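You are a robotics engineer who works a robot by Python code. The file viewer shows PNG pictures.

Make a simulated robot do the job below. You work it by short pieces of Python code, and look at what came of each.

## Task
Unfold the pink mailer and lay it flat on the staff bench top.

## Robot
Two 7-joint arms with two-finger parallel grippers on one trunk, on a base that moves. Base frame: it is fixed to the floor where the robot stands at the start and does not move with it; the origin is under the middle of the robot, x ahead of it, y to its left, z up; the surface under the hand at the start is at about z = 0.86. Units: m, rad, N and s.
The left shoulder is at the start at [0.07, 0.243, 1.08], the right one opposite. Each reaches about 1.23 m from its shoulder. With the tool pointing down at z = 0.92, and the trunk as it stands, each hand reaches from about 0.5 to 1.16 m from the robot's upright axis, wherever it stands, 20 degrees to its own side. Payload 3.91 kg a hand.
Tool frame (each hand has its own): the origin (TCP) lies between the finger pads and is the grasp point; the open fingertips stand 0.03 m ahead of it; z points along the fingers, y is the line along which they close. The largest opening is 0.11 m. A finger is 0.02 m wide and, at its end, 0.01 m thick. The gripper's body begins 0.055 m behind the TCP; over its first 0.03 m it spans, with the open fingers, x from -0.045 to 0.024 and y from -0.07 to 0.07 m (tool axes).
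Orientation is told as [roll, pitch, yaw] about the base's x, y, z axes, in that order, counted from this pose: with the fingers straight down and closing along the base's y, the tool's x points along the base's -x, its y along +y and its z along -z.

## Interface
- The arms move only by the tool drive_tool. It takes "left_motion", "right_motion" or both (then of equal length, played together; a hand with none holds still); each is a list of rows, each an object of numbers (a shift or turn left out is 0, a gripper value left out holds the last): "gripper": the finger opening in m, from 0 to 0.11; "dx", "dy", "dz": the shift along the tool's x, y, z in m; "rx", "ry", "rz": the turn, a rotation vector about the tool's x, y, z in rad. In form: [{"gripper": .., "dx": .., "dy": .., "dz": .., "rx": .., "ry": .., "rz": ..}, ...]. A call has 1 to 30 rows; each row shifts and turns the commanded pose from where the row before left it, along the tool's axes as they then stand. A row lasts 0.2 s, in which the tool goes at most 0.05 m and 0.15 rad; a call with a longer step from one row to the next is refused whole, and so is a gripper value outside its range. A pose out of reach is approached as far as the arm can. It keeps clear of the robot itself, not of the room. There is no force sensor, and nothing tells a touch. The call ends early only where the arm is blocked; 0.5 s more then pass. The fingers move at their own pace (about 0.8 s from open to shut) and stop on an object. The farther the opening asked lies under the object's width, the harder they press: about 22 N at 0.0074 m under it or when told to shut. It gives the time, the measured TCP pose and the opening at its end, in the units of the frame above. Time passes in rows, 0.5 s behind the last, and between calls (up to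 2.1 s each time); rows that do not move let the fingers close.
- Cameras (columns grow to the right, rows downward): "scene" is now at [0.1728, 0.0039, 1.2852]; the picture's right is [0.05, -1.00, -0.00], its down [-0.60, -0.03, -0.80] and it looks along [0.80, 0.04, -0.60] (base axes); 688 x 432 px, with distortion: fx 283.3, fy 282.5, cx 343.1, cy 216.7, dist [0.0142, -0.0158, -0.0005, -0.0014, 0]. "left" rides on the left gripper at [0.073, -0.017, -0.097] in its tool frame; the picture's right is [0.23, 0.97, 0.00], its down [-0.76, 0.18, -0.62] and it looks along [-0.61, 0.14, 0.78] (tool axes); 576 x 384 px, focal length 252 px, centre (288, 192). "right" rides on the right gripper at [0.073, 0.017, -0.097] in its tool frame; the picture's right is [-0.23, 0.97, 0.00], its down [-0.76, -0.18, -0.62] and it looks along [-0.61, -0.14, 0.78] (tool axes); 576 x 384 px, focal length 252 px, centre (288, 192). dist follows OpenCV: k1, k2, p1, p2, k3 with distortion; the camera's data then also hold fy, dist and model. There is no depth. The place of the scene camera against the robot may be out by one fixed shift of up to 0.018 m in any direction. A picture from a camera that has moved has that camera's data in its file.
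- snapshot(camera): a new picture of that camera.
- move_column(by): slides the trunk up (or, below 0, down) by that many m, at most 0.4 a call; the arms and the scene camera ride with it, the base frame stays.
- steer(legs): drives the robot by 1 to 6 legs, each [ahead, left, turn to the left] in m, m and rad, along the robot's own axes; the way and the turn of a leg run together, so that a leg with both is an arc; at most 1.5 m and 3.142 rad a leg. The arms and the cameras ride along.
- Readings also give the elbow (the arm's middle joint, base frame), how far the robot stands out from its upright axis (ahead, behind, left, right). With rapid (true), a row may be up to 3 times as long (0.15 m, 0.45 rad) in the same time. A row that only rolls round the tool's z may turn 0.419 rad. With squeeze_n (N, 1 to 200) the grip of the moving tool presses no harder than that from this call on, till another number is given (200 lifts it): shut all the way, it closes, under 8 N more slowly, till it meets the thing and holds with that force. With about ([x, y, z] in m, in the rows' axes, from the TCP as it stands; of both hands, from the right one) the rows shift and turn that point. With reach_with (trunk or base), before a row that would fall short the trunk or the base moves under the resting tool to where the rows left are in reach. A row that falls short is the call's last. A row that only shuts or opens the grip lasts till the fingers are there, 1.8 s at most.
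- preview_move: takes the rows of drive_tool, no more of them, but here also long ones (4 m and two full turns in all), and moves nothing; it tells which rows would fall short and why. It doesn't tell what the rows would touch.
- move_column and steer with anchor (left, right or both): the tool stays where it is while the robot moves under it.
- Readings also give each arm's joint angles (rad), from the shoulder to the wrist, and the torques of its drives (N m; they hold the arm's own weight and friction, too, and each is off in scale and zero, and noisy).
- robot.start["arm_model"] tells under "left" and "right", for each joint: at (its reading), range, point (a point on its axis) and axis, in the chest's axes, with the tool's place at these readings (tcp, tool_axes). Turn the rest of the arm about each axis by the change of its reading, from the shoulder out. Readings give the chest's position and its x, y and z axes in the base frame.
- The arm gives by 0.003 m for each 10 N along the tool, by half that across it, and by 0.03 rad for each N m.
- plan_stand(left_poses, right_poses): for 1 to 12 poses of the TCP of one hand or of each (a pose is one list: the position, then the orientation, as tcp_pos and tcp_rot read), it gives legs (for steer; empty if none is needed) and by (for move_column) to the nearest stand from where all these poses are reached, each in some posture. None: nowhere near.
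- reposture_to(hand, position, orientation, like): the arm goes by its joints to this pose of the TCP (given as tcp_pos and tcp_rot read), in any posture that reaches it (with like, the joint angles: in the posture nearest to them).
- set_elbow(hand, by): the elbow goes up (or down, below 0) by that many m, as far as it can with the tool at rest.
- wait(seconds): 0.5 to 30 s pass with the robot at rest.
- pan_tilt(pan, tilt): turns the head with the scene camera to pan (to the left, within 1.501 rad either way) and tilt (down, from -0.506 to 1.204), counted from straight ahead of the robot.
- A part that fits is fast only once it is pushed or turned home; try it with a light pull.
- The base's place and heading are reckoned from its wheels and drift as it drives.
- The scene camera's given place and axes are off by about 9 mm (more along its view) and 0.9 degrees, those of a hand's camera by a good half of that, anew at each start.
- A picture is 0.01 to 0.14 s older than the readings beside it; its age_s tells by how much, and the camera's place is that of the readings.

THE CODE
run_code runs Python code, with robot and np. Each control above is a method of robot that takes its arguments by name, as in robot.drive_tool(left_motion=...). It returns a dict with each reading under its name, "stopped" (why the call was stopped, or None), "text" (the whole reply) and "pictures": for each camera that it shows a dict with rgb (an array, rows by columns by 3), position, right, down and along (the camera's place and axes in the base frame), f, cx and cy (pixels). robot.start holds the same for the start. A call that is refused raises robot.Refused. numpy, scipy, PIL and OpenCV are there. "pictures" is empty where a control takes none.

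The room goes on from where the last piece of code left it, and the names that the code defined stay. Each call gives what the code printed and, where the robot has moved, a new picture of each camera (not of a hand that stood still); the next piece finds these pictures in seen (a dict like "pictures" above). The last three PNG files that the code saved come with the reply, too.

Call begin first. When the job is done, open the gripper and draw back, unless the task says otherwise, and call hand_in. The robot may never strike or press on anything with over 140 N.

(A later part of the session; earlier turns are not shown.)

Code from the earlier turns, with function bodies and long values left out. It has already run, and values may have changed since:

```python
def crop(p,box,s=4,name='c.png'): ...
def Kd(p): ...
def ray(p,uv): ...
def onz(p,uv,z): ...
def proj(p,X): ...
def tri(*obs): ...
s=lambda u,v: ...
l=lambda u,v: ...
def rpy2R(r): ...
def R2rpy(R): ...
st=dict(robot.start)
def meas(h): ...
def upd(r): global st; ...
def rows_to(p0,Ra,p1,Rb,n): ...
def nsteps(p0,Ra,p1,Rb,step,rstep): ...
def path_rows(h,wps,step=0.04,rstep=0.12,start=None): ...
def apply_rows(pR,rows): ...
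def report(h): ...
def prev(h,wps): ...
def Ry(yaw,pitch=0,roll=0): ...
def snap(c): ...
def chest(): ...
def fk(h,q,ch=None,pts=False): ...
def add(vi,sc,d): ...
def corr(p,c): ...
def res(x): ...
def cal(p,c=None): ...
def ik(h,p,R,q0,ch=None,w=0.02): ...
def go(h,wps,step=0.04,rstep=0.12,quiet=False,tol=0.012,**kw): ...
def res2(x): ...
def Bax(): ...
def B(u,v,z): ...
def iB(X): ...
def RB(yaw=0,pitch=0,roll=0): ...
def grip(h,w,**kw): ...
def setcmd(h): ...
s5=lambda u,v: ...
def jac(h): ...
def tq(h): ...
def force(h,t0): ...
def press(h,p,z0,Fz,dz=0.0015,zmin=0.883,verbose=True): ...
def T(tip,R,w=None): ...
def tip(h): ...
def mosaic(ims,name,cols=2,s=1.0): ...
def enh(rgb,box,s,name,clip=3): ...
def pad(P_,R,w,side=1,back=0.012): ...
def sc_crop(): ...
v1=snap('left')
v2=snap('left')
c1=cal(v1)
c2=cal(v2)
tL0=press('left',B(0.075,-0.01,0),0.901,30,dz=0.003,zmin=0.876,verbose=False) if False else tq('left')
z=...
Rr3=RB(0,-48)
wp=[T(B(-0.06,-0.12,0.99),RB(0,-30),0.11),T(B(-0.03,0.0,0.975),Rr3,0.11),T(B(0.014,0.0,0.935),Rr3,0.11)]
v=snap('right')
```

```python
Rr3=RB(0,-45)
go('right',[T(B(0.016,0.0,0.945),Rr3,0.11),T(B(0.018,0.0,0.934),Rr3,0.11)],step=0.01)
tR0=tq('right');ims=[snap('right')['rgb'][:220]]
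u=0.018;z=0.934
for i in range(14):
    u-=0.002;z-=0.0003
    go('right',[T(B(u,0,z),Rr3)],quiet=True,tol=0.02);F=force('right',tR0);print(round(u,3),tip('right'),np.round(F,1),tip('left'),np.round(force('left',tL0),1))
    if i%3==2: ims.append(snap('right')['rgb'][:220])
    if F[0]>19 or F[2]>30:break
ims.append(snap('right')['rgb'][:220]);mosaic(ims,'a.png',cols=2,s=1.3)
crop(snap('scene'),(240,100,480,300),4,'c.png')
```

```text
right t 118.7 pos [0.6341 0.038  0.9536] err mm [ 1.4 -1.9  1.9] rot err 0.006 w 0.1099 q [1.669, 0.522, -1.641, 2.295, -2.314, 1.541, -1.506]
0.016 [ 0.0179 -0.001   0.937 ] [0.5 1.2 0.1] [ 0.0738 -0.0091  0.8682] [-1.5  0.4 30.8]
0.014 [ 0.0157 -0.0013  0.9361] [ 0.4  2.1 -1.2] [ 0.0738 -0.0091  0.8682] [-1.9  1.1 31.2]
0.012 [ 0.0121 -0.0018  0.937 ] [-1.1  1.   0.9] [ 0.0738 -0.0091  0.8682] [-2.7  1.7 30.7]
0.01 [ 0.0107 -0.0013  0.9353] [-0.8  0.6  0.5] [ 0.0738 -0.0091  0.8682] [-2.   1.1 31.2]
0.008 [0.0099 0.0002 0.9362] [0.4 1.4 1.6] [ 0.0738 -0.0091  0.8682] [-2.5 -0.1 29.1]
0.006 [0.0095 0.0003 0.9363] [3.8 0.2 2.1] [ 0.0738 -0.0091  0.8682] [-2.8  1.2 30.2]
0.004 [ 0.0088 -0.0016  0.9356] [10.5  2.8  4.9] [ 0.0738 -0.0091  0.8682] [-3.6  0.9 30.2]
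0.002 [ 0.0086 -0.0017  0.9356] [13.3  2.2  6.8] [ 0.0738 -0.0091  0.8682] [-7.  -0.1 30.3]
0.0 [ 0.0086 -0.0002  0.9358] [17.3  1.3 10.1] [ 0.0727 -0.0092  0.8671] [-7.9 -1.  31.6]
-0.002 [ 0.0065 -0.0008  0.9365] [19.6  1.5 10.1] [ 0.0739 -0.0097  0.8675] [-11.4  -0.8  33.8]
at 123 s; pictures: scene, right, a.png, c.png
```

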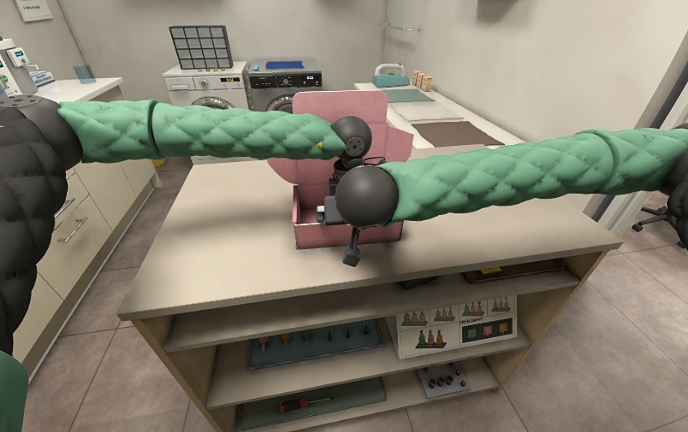

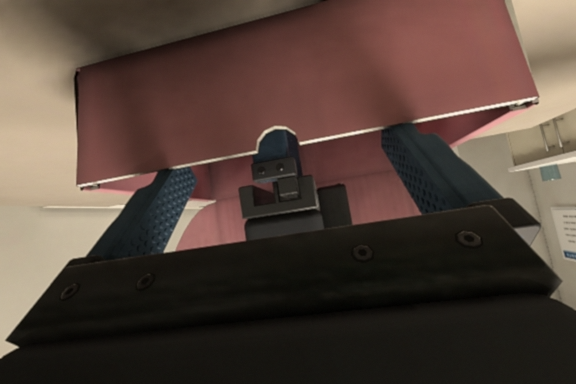

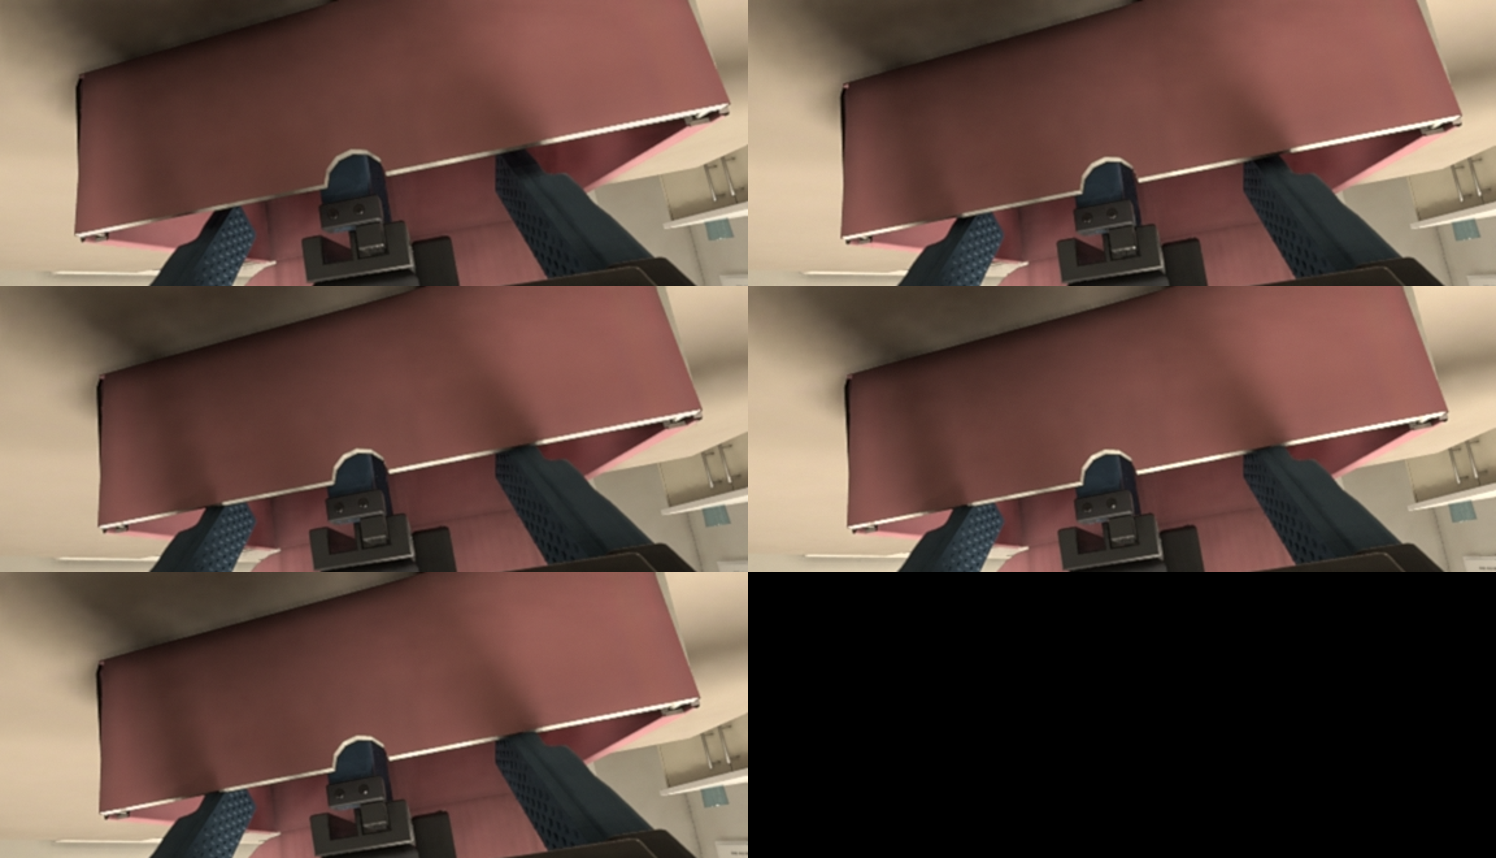

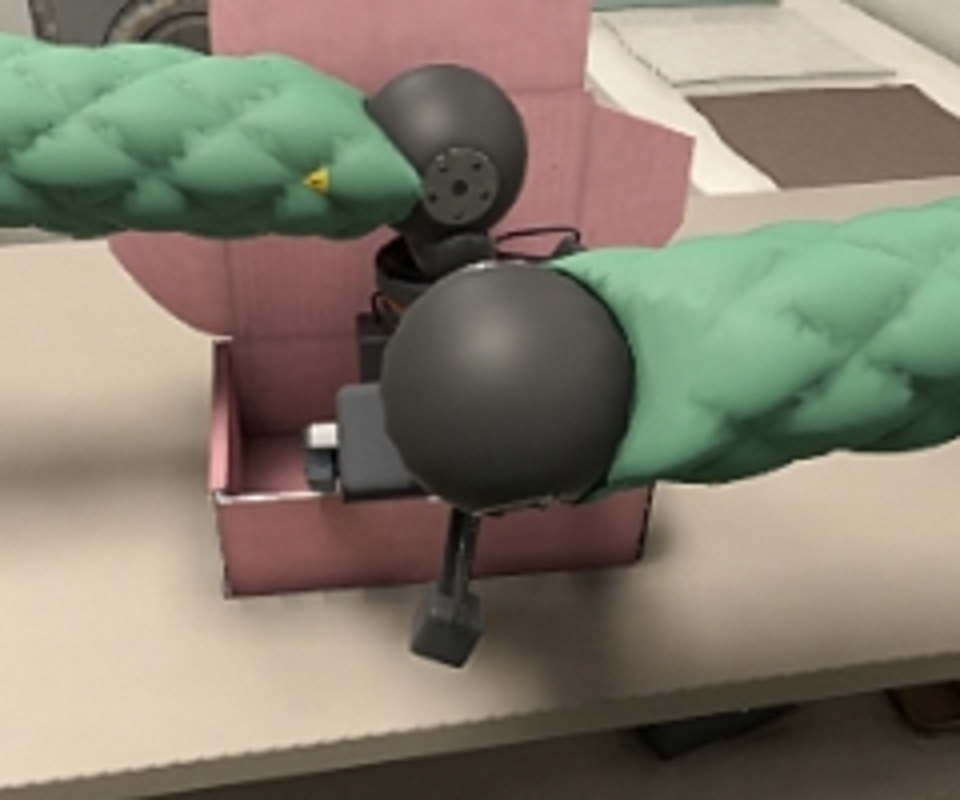

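```python
box=(280,175,330,235)
ims=[sc_crop()];im2=[]
for i in range(5):
    u-=0.002;z-=0.0005
    go('right',[T(B(u,0,z),Rr3)],quiet=True,tol=0.025);F=force('right',tR0);print(round(u,3),tip('right'),np.round(F,1),tip('left'),np.round(force('left',tL0),1))
    ims.append(sc_crop());im2.append(snap('right')['rgb'][:220])
    if F[0]>27 or F[2]>30:break
mosaic(ims,'a.png',cols=3,s=8);mosaic([im2[0],im2[-1]],'b.png',cols=1,s=2)
```

```text
-0.004 [ 0.0045 -0.0011  0.9361] [22.3  4.6 10.1] [ 0.0714 -0.0106  0.8684] [-13.3   0.7  32.8]
-0.006 [ 0.005  -0.0013  0.9361] [25.   1.3 14.2] [ 0.0704 -0.0096  0.8678] [-16.4  -0.6  32.7]
-0.008 [ 0.004  -0.0007  0.9366] [27.   0.4 16. ] [ 0.07   -0.0097  0.8679] [-16.3   0.   32.7]
-0.01 [0.0036 0.0001 0.9356] [27.9  0.  18. ] [ 0.0701 -0.0112  0.8682] [-19.9  -1.5  33.2]
at 125 s; pictures: scene, right, a.png, b.png
```

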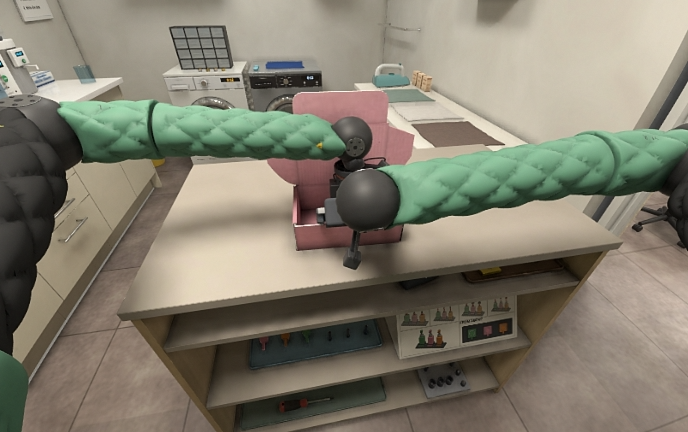

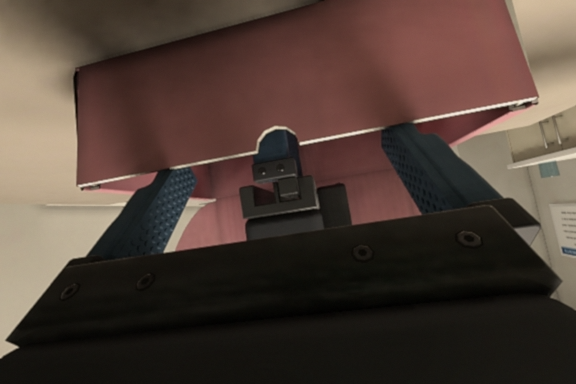

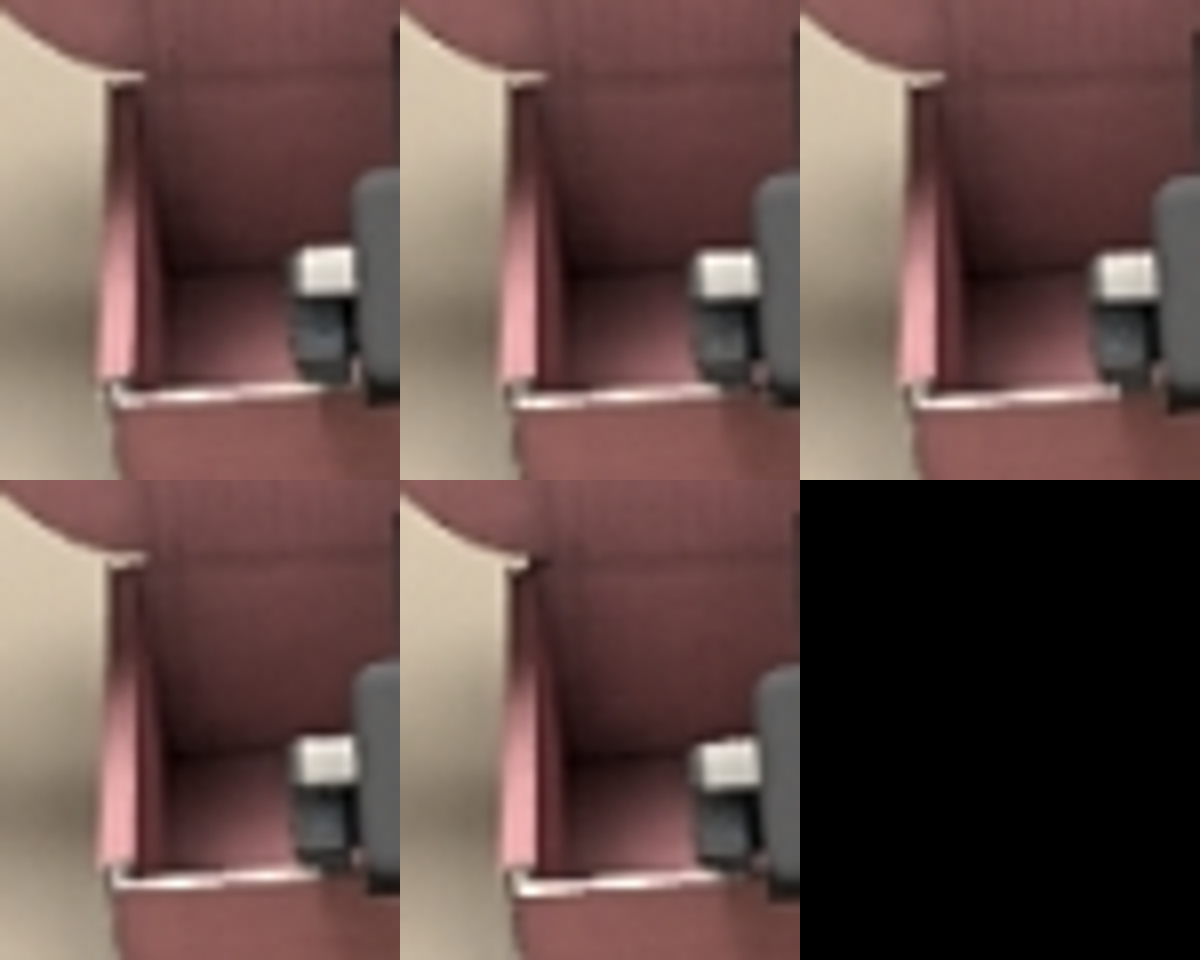

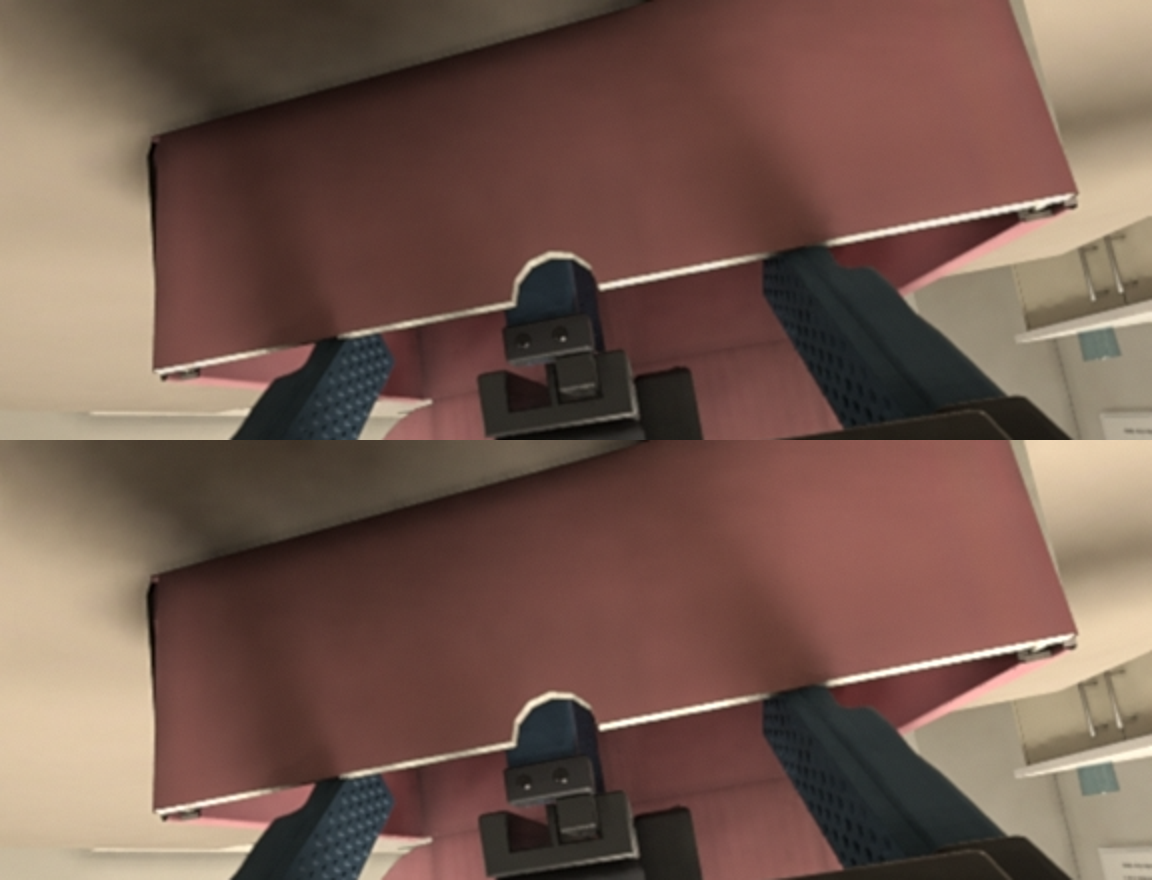

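```python
go('right',[T(B(0.016,0,0.936),Rr3)],step=0.008,quiet=True,tol=0.025)
ims=[sc_crop()]
go('right',[T(B(0.008,0,0.96),Rr3),T(B(-0.06,0,0.99),Rr3),T(B(-0.05,-0.22,1.0),RB(0,-10))],step=0.03)
ims.append(sc_crop());mosaic(ims,'a.png',cols=3,s=8)
go('left',[T(B(0.075,-0.01,0.885),RB(90))],step=0.015,tol=0.02);setcmd('left')
go('left',[T(B(0.075,-0.01,0.965),RB(90)),T(B(0.06,0.07,0.965),RB(90,-15))],step=0.03)
v2=snap('left');crop(v2,(120,0,480,240),3,'b.png')
crop(snap('scene'),(260,140,430,260),6,'c.png')
```

```text
right t 130.2 pos [ 0.6172 -0.1877  1.0288] err mm [-0.3 -1.4  4.2] rot err 0.005 w 0.1099 q [1.751, 0.942, -1.468, 2.222, -1.494, 1.623, -2.032]
left t 131.2 pos [0.7071 0.043  0.9091] err mm [-0.9 -0.1 -0.9] rot err 0.006 w 0.09 q [1.735, 0.595, -1.716, 1.92, -1.47, 1.473, -0.087]
left t 132.9 pos [0.6794 0.1132 0.9908] err mm [-0.9  0.3  1.7] rot err 0.006 w 0.09 q [1.88, 0.641, -1.745, 1.962, -1.368, 1.745, -0.101]
at 133 s; pictures: scene, right, left, a.png, b.png, c.png
```

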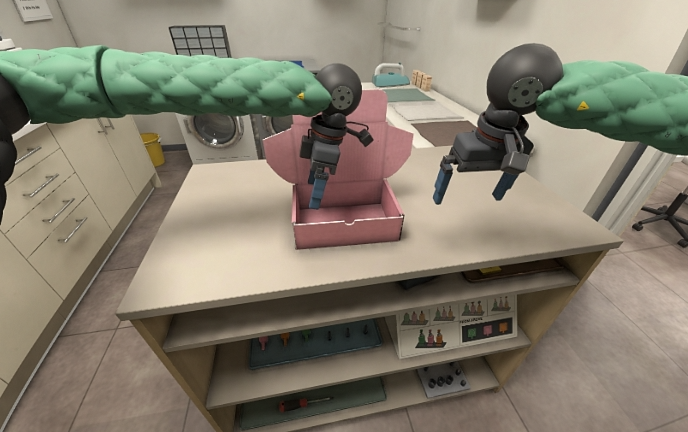

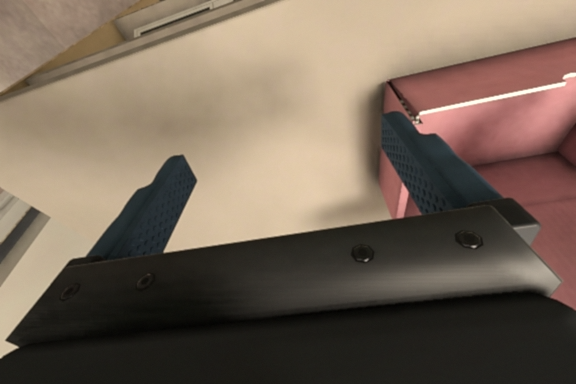

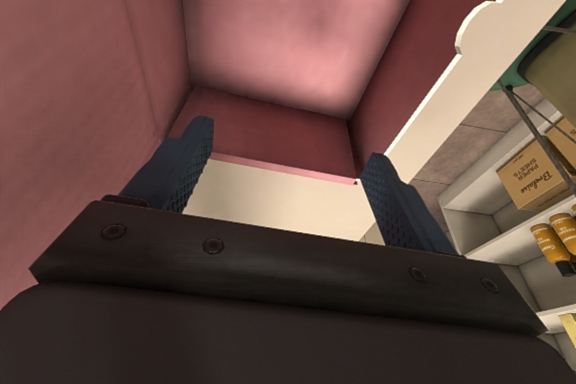

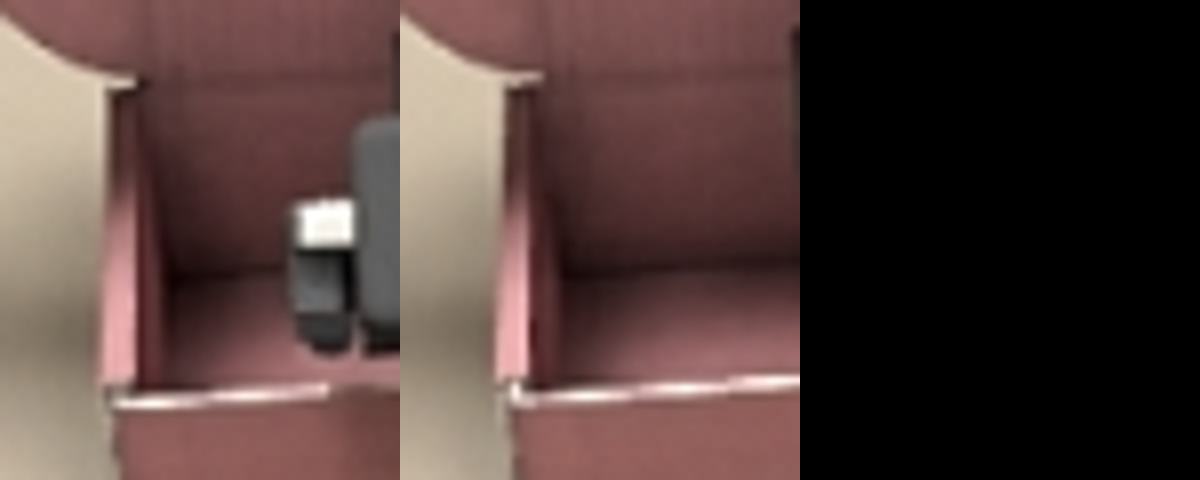

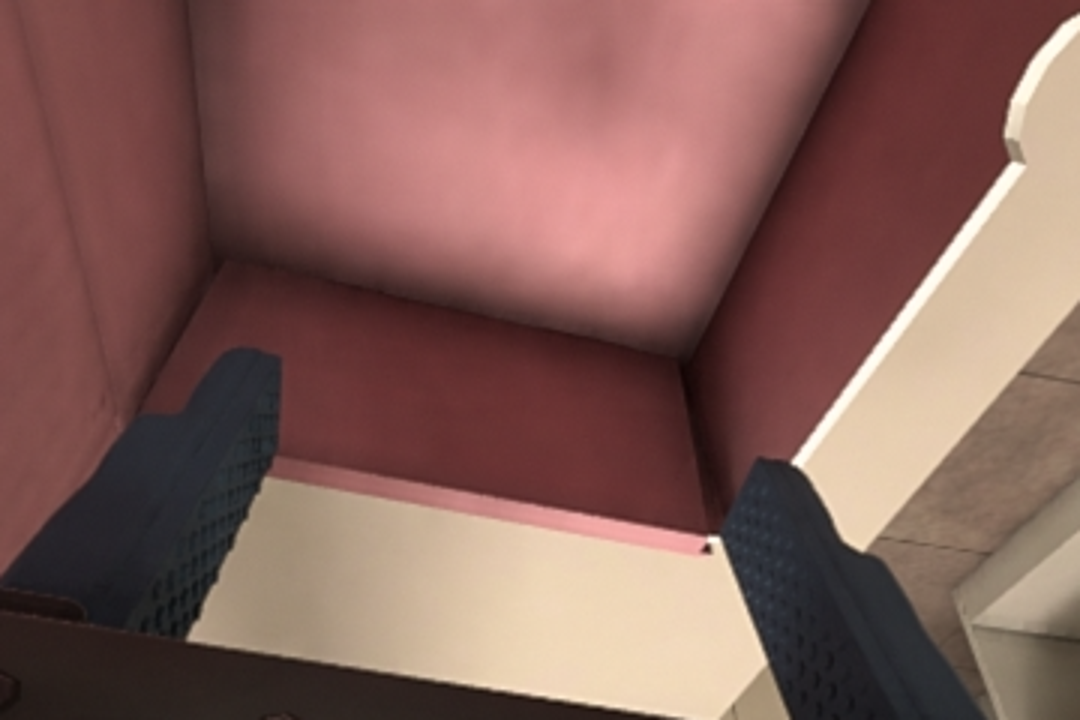

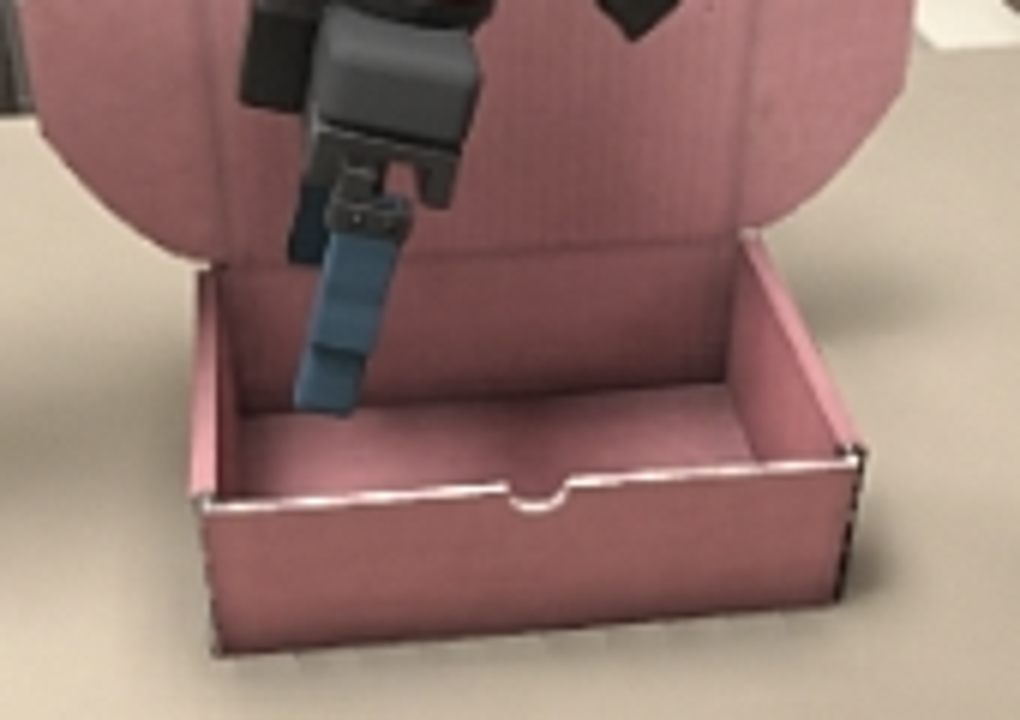

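```python
BO=B(-0.003,0,0)
go('left',[T(B(0.07,0.07,0.96),RB(90,-33),0.09),T(B(0.07,0.085,0.905),RB(90,-33),0.09)],step=0.02)
vs=[snap('left') for i in range(3)];im=np.mean([x['rgb'].astype(float) for x in vs],0)
crop(im.astype(np.uint8),(120,20,480,240),3.5,'a.png')
enh(im,(170,60,420,200),5,'b.png')
```

```text
left t 134.5 pos [0.6863 0.1215 0.9279] err mm [ 0.5 -0.3  1.9] rot err 0.006 w 0.09 q [2.012, 0.466, -2.08, 1.908, -1.342, 1.749, -0.099]
at 135 s; pictures: scene, left, a.png, b.png
```

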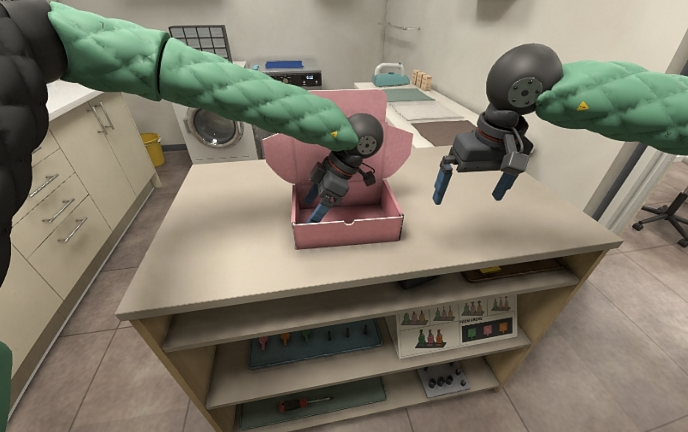

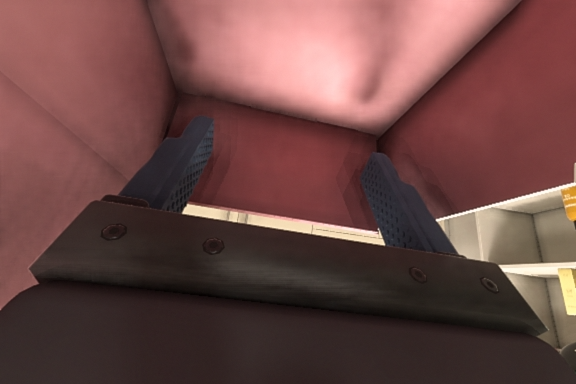

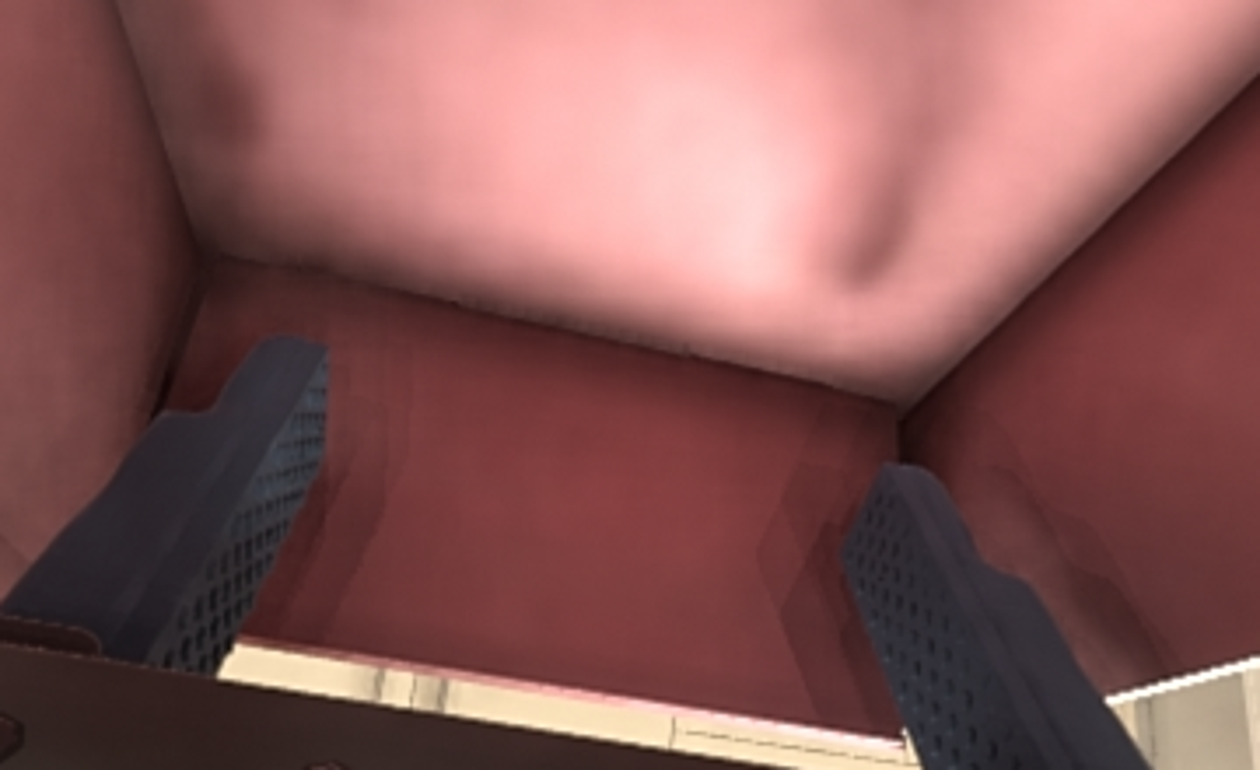

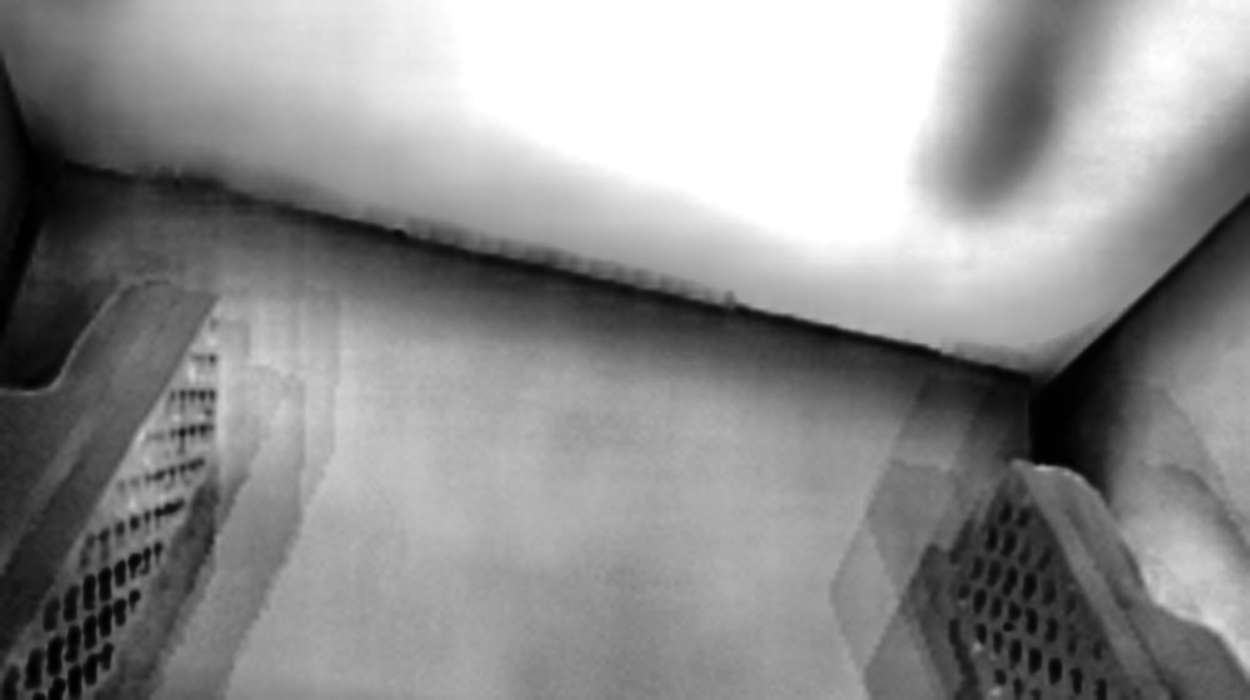

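```python
go('left',[T(B(0.07,0.06,0.97),RB(90,-20),0.05),T(B(0.05,0.03,0.99),RB(45,0),0.0),T(B(0.07,0.0,0.97),RB(0,0,-25),0.0)],step=0.03)
RL=RB(0,0,-25)
go('left',[T(B(0.075,-0.005,0.885),RL,0.0)],step=0.02)
def hold(h,u,v,R,Fz,z=0.882,dz=0.003,zmin=0.845):
    go(h,[T(B(u,v,z),R)],step=0.012,quiet=True);t0=tq(h)
    while z>zmin:
        z-=dz;go(h,[T(B(u,v,z),R)],quiet=True,tol=0.03);F=force(h,t0)
        if F[2]>Fz:break
    print(h,'hold',round(z,3),tip(h),np.round(F,1));return t0,z
tL0,zL=hold('left',0.075,-0.005,RL,22)
setcmd('right')
Rr4=RB(0,-50,10)
wp=[T(B(0.03,-0.14,1.0),RB(0,-30,10),0.0),T(B(0.10,-0.09,0.97),Rr4,0.0),T(B(0.128,-0.085,0.957),Rr4,0.0)]
prev('right',wp);go('right',wp,step=0.025)
v=snap('right');crop(v,(0,0,576,384),2,'a.png')
```

```text
left t 139.3 pos [0.6954 0.0625 0.9948] err mm [-1.1  0.6  2.1] rot err 0.009 w 0.0 q [1.759, 0.789, -1.621, 2.023, -1.349, 1.154, -1.738]
left t 140.7 pos [0.7014 0.057  0.9093] err mm [-0.9 -0.9  1.6] rot err 0.01 w 0.0 q [1.669, 0.777, -1.681, 2.021, -1.459, 1.072, -1.738]
left hold 0.855 [ 0.0739 -0.0045  0.8683] [-3.6 -3.6 24.4]
every row is in reach
right t 148.8 pos [ 0.7526 -0.0281  0.9736] err mm [0.  1.4 0.8] rot err 0.008 w 0.0 q [1.552, 0.723, -1.52, 2.147, -2.363, 1.189, -1.829]
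at 149 s; pictures: scene, right, left, a.png
```

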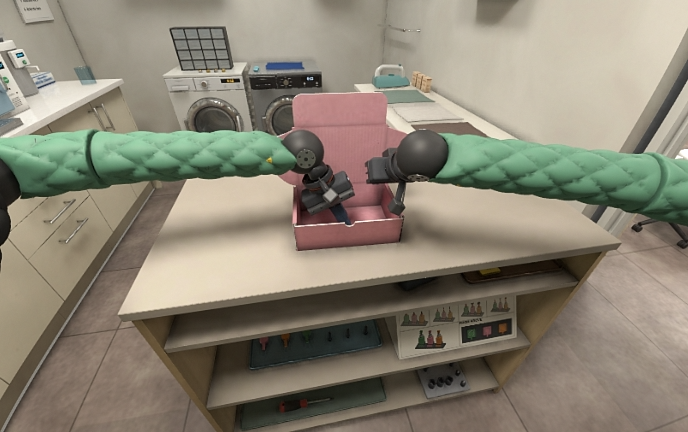

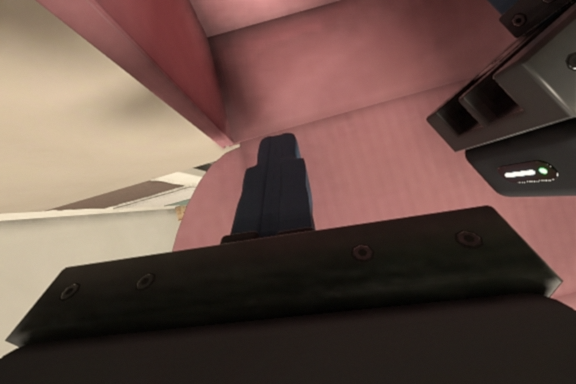

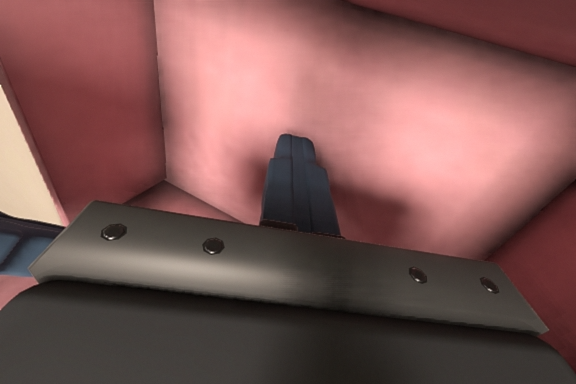

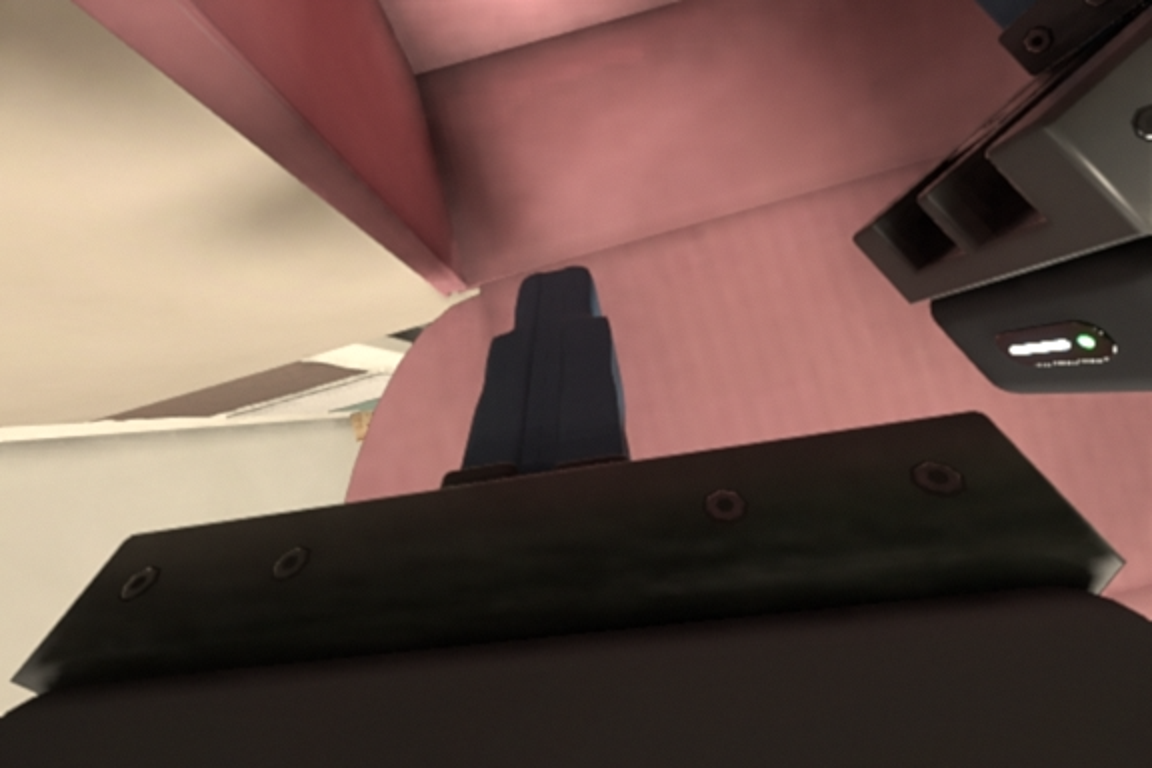

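```python
def tq_avg(h,n=3):
    a=[tq(h)]
    for i in range(n-1):
        upd(robot.wait(seconds=0.5));a.append(tq(h))
    st[h+'_joint torques']=list(np.mean(a,0));return tq(h)
box=(250,70,430,200)
ims=[sc_crop()]
go('right',[T(B(0.134,-0.085,0.957),Rr4)],quiet=True)
tR0=tq_avg('right')
for u in np.arange(0.137,0.1601,0.0025):
    go('right',[T(B(u,-0.085,0.957),Rr4)],quiet=True);tq_avg('right',2);F=force('right',tR0);print(round(u,4),tip('right'),np.round(F,1))
    if F[0]<-12:break
ims.append(sc_crop())
go('right',[T(B(0.134,-0.085,0.957),Rr4)],step=0.008,quiet=True)
ims.append(sc_crop());upd(robot.wait(seconds=3));ims.append(sc_crop());mosaic(ims,'a.png',cols=2,s=4)
```

```text
0.137 [ 0.1368 -0.084   0.9563] [-1.7 -1.1  0.6]
0.1395 [ 0.1392 -0.0829  0.9569] [-0.6  0.1  0.3]
0.142 [ 0.1431 -0.0822  0.9571] [-2.   0.2  0.7]
0.1445 [ 0.145  -0.0827  0.9564] [-0.7  0.4 -1.8]
0.147 [ 0.1464 -0.0832  0.957 ] [-2.2  0.7 -0.8]
0.1495 [ 0.1487 -0.0828  0.9572] [-3.  -1.2 -0.1]
0.152 [ 0.1512 -0.0837  0.9572] [-0.8 -0.3  0.2]
0.1545 [ 0.1536 -0.0838  0.9567] [-5.9 -0.3 -0.7]
0.157 [ 0.1556 -0.084   0.9573] [-6.2  1.5 -1.4]
0.1595 [ 0.1571 -0.0831  0.9564] [-8.7  1.3 -0.6]
at 165 s; pictures: scene, right, a.png
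```

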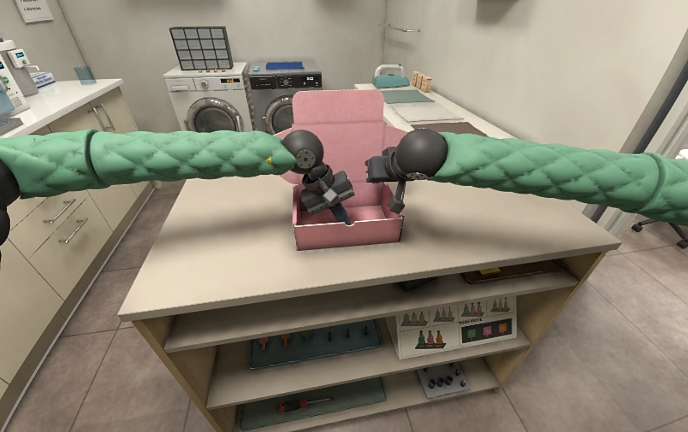

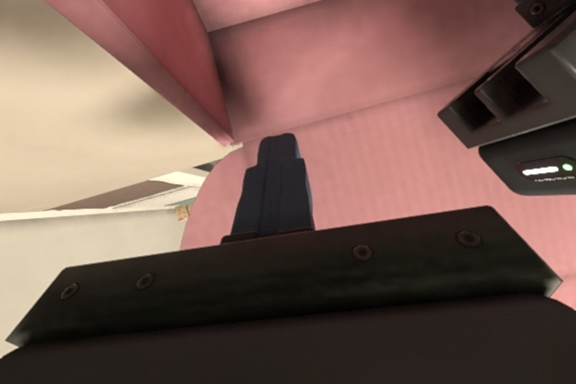

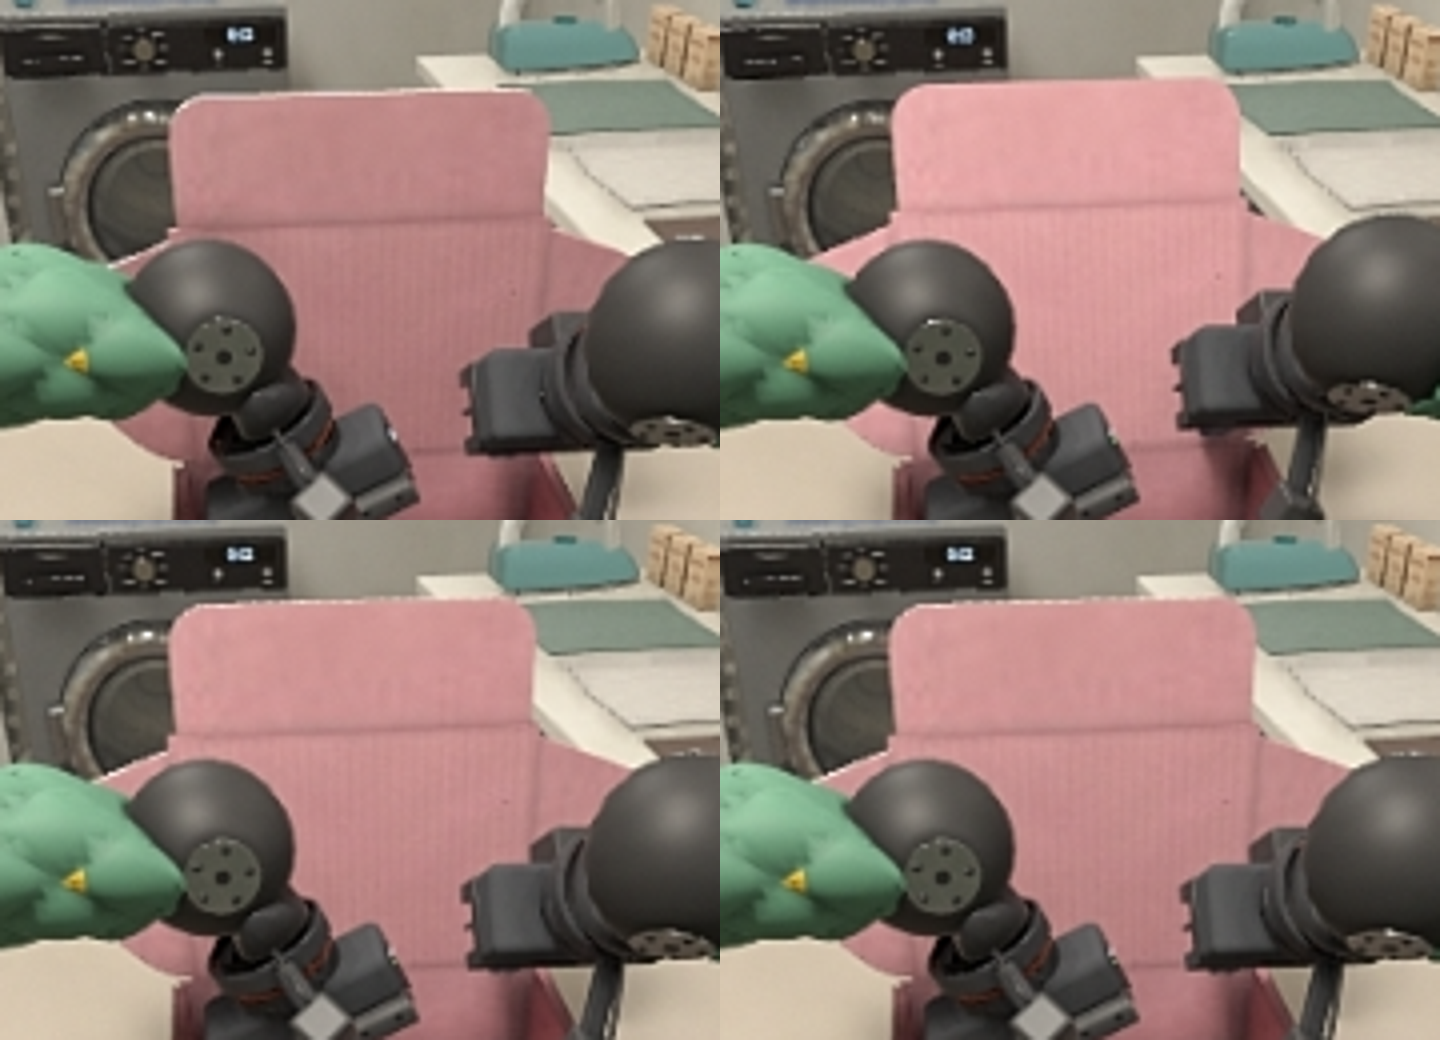

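```python
go('right',[T(B(0.09,-0.10,0.985),Rr4),T(B(0.03,-0.17,1.0),RB(0,-25,0),0.04)],step=0.03)
go('left',[T(B(0.075,-0.005,0.882),RL)],step=0.015,tol=0.02);setcmd('left')
RL=RB(0,0,-35)
go('left',[T(B(0.082,-0.065,0.885),RL)],step=0.02)
tL0,zL=hold('left',0.082,-0.065,RL,36,zmin=0.84)
setcmd('right')
Rr5=RB(0,-25,0)
wp=[T(B(0.045,-0.1125,0.965),Rr5,0.03)]
prev('right',wp+[T(B(0.05,-0.1125,0.93),Rr5,0.03)]);go('right',wp,step=0.025)
v=snap('right');crop(v,(120,0,480,240),3,'a.png')
```

```text
right t 166.4 pos [ 0.6773 -0.1245  1.0217] err mm [-1.1  0.2 -1. ] rot err 0.003 w 0.0403 q [1.693, 0.831, -1.478, 2.196, -1.81, 1.506, -1.951]
left t 167.9 pos [0.7023 0.0598 0.9053] err mm [0.  1.9 0.6] rot err 0.01 w 0.0 q [1.646, 0.78, -1.676, 2.019, -1.48, 1.068, -1.74]
left t 169.0 pos [0.7182 0.0039 0.9067] err mm [-0.8  0.1  1.2] rot err 0.004 w 0.0 q [1.58, 0.726, -1.616, 1.981, -1.492, 0.925, -1.745]
left hold 0.852 [ 0.0809 -0.0667  0.8695] [-4.  -1.6 39.4]
every row is in reach
right t 176.5 pos [ 0.684  -0.0655  0.9864] err mm [ 0.9 -0.1 -1.3] rot err 0.003 w 0.0297 q [1.655, 0.712, -1.499, 2.159, -1.871, 1.513, -1.869]
at 177 s; pictures: scene, right, left, a.png
```

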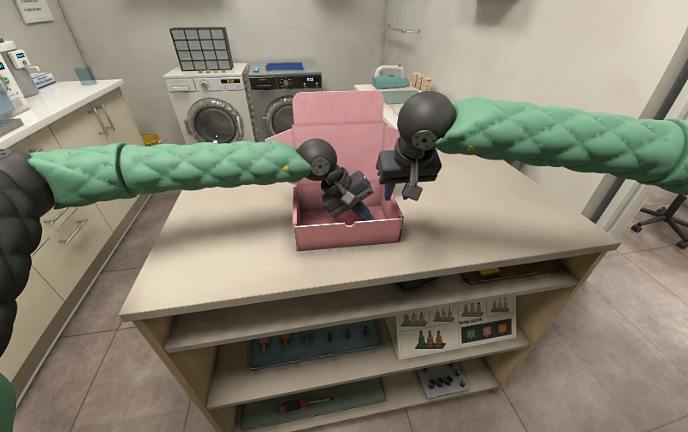

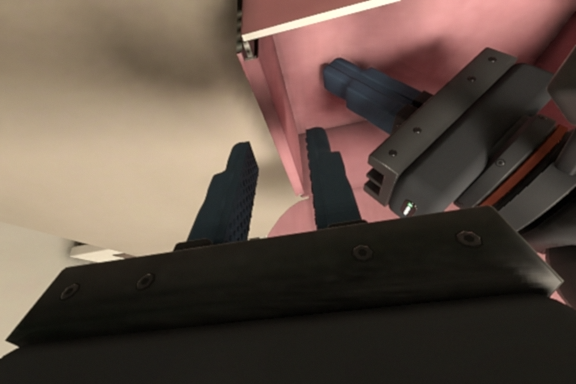

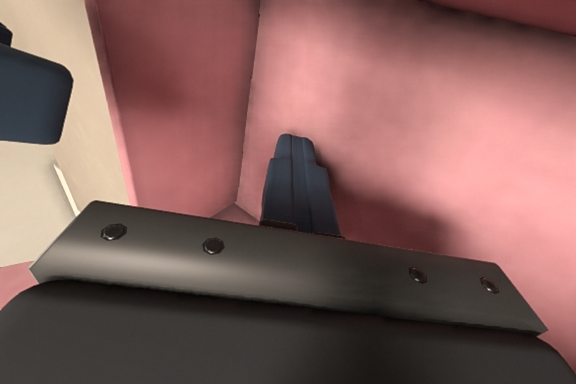

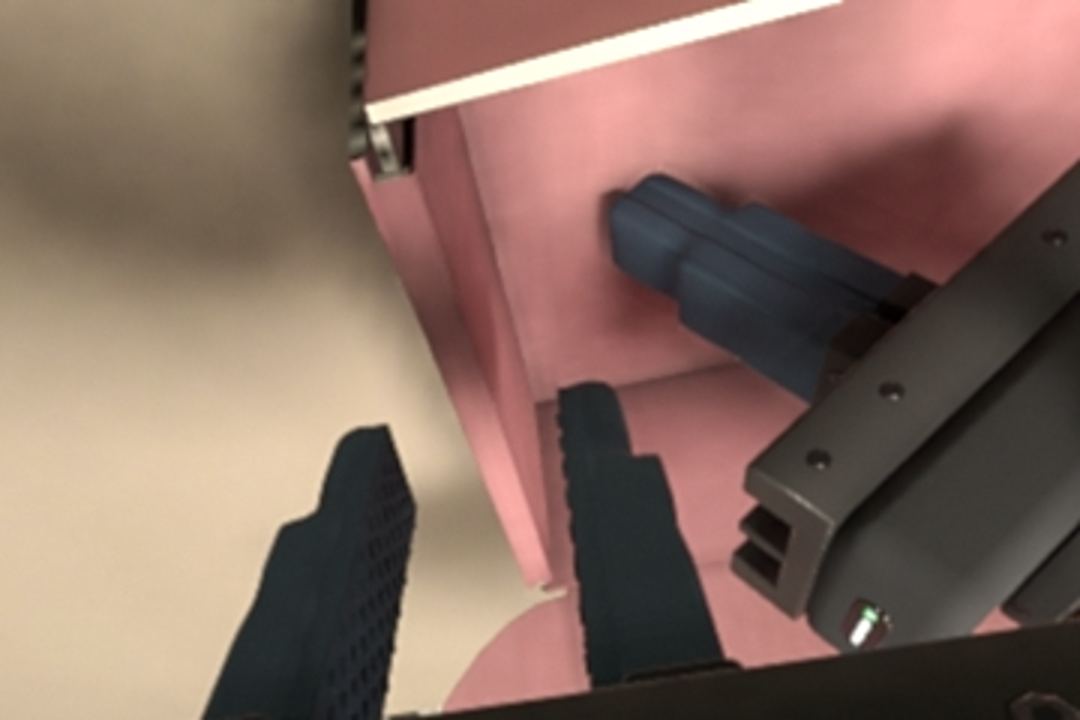

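```python
vc=cal(v)
print([iB(onz(vc,(120+a/3,b/3),0.943)) for a,b in [(412,178),(355,165),(548,582),(528,588)]])
go('right',[T(B(0.05,-0.1125,0.925),Rr5,0.03)],step=0.015)
grip('right',0.0,squeeze_n=200)
tR0=tq('right');L0=snap('left')['rgb'];ims=[L0[:240,60:300]];im2=[snap('right')['rgb'][:200,200:360]]
z=0.925
for i in range(7):
    z+=0.0025
    go('right',[T(B(0.05,-0.1125,z),Rr5)],quiet=True,tol=0.02);F=force('right',tR0);print(round(z,4),tip('right'),np.round(F,1),st['right_width'],tip('left'),np.round(force('left',tL0),1))
    ims.append(snap('left')['rgb'][:240,60:300]);im2.append(snap('right')['rgb'][:200,200:360])
    if F[2]<-30:break
mosaic(ims,'a.png',cols=4,s=1.6);mosaic(im2,'b.png',cols=4,s=2.2)
```

```text
[array([ 0.0044, -0.1107,  0.943 ]), array([ 0.0002, -0.1181,  0.943 ]), array([ 0.15  , -0.1112,  0.943 ]), array([ 0.1519, -0.118 ,  0.943 ])]
right t 177.5 pos [ 0.6882 -0.0648  0.9459] err mm [ 0.2 -0.2 -1.8] rot err 0.002 w 0.0297 q [1.62, 0.714, -1.543, 2.154, -1.93, 1.471, -1.862]
right width 0.0087
0.9275 [ 0.0512 -0.1139  0.9243] [-0.4 -0.7 -5.3] 0.0087 [ 0.0809 -0.0668  0.8696] [-4.6 -2.9 39.6]
0.93 [ 0.0513 -0.1137  0.9243] [ -4.6  -1.1 -14.3] 0.0087 [ 0.0809 -0.0668  0.8695] [-4.4  0.1 39.4]
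0.9325 [ 0.0514 -0.1147  0.9242] [ -3.1  -1.4 -18.3] 0.0087 [ 0.0809 -0.0668  0.8696] [-4.6 -2.  39.6]
0.935 [ 0.0514 -0.1147  0.9243] [ -0.7  -0.9 -21.7] 0.0087 [ 0.081  -0.0668  0.8696] [-5.  -1.6 38.5]
0.9375 [ 0.053  -0.1135  0.9253] [  1.2   0.8 -29.8] 0.0087 [ 0.0815 -0.0663  0.8692] [-5.4 -1.3 40. ]
0.94 [ 0.0517 -0.1153  0.9264] [  2.3  -0.4 -29.2] 0.0092 [ 0.0819 -0.0661  0.8692] [-4.9 -0.2 41.1]
0.9425 [ 0.0516 -0.1148  0.9373] [  1.3   0.7 -25. ] 0.0092 [ 0.082  -0.0659  0.8693] [-6.3  2.2 43. ]
at 182 s; pictures: scene, right, a.png, b.png
```

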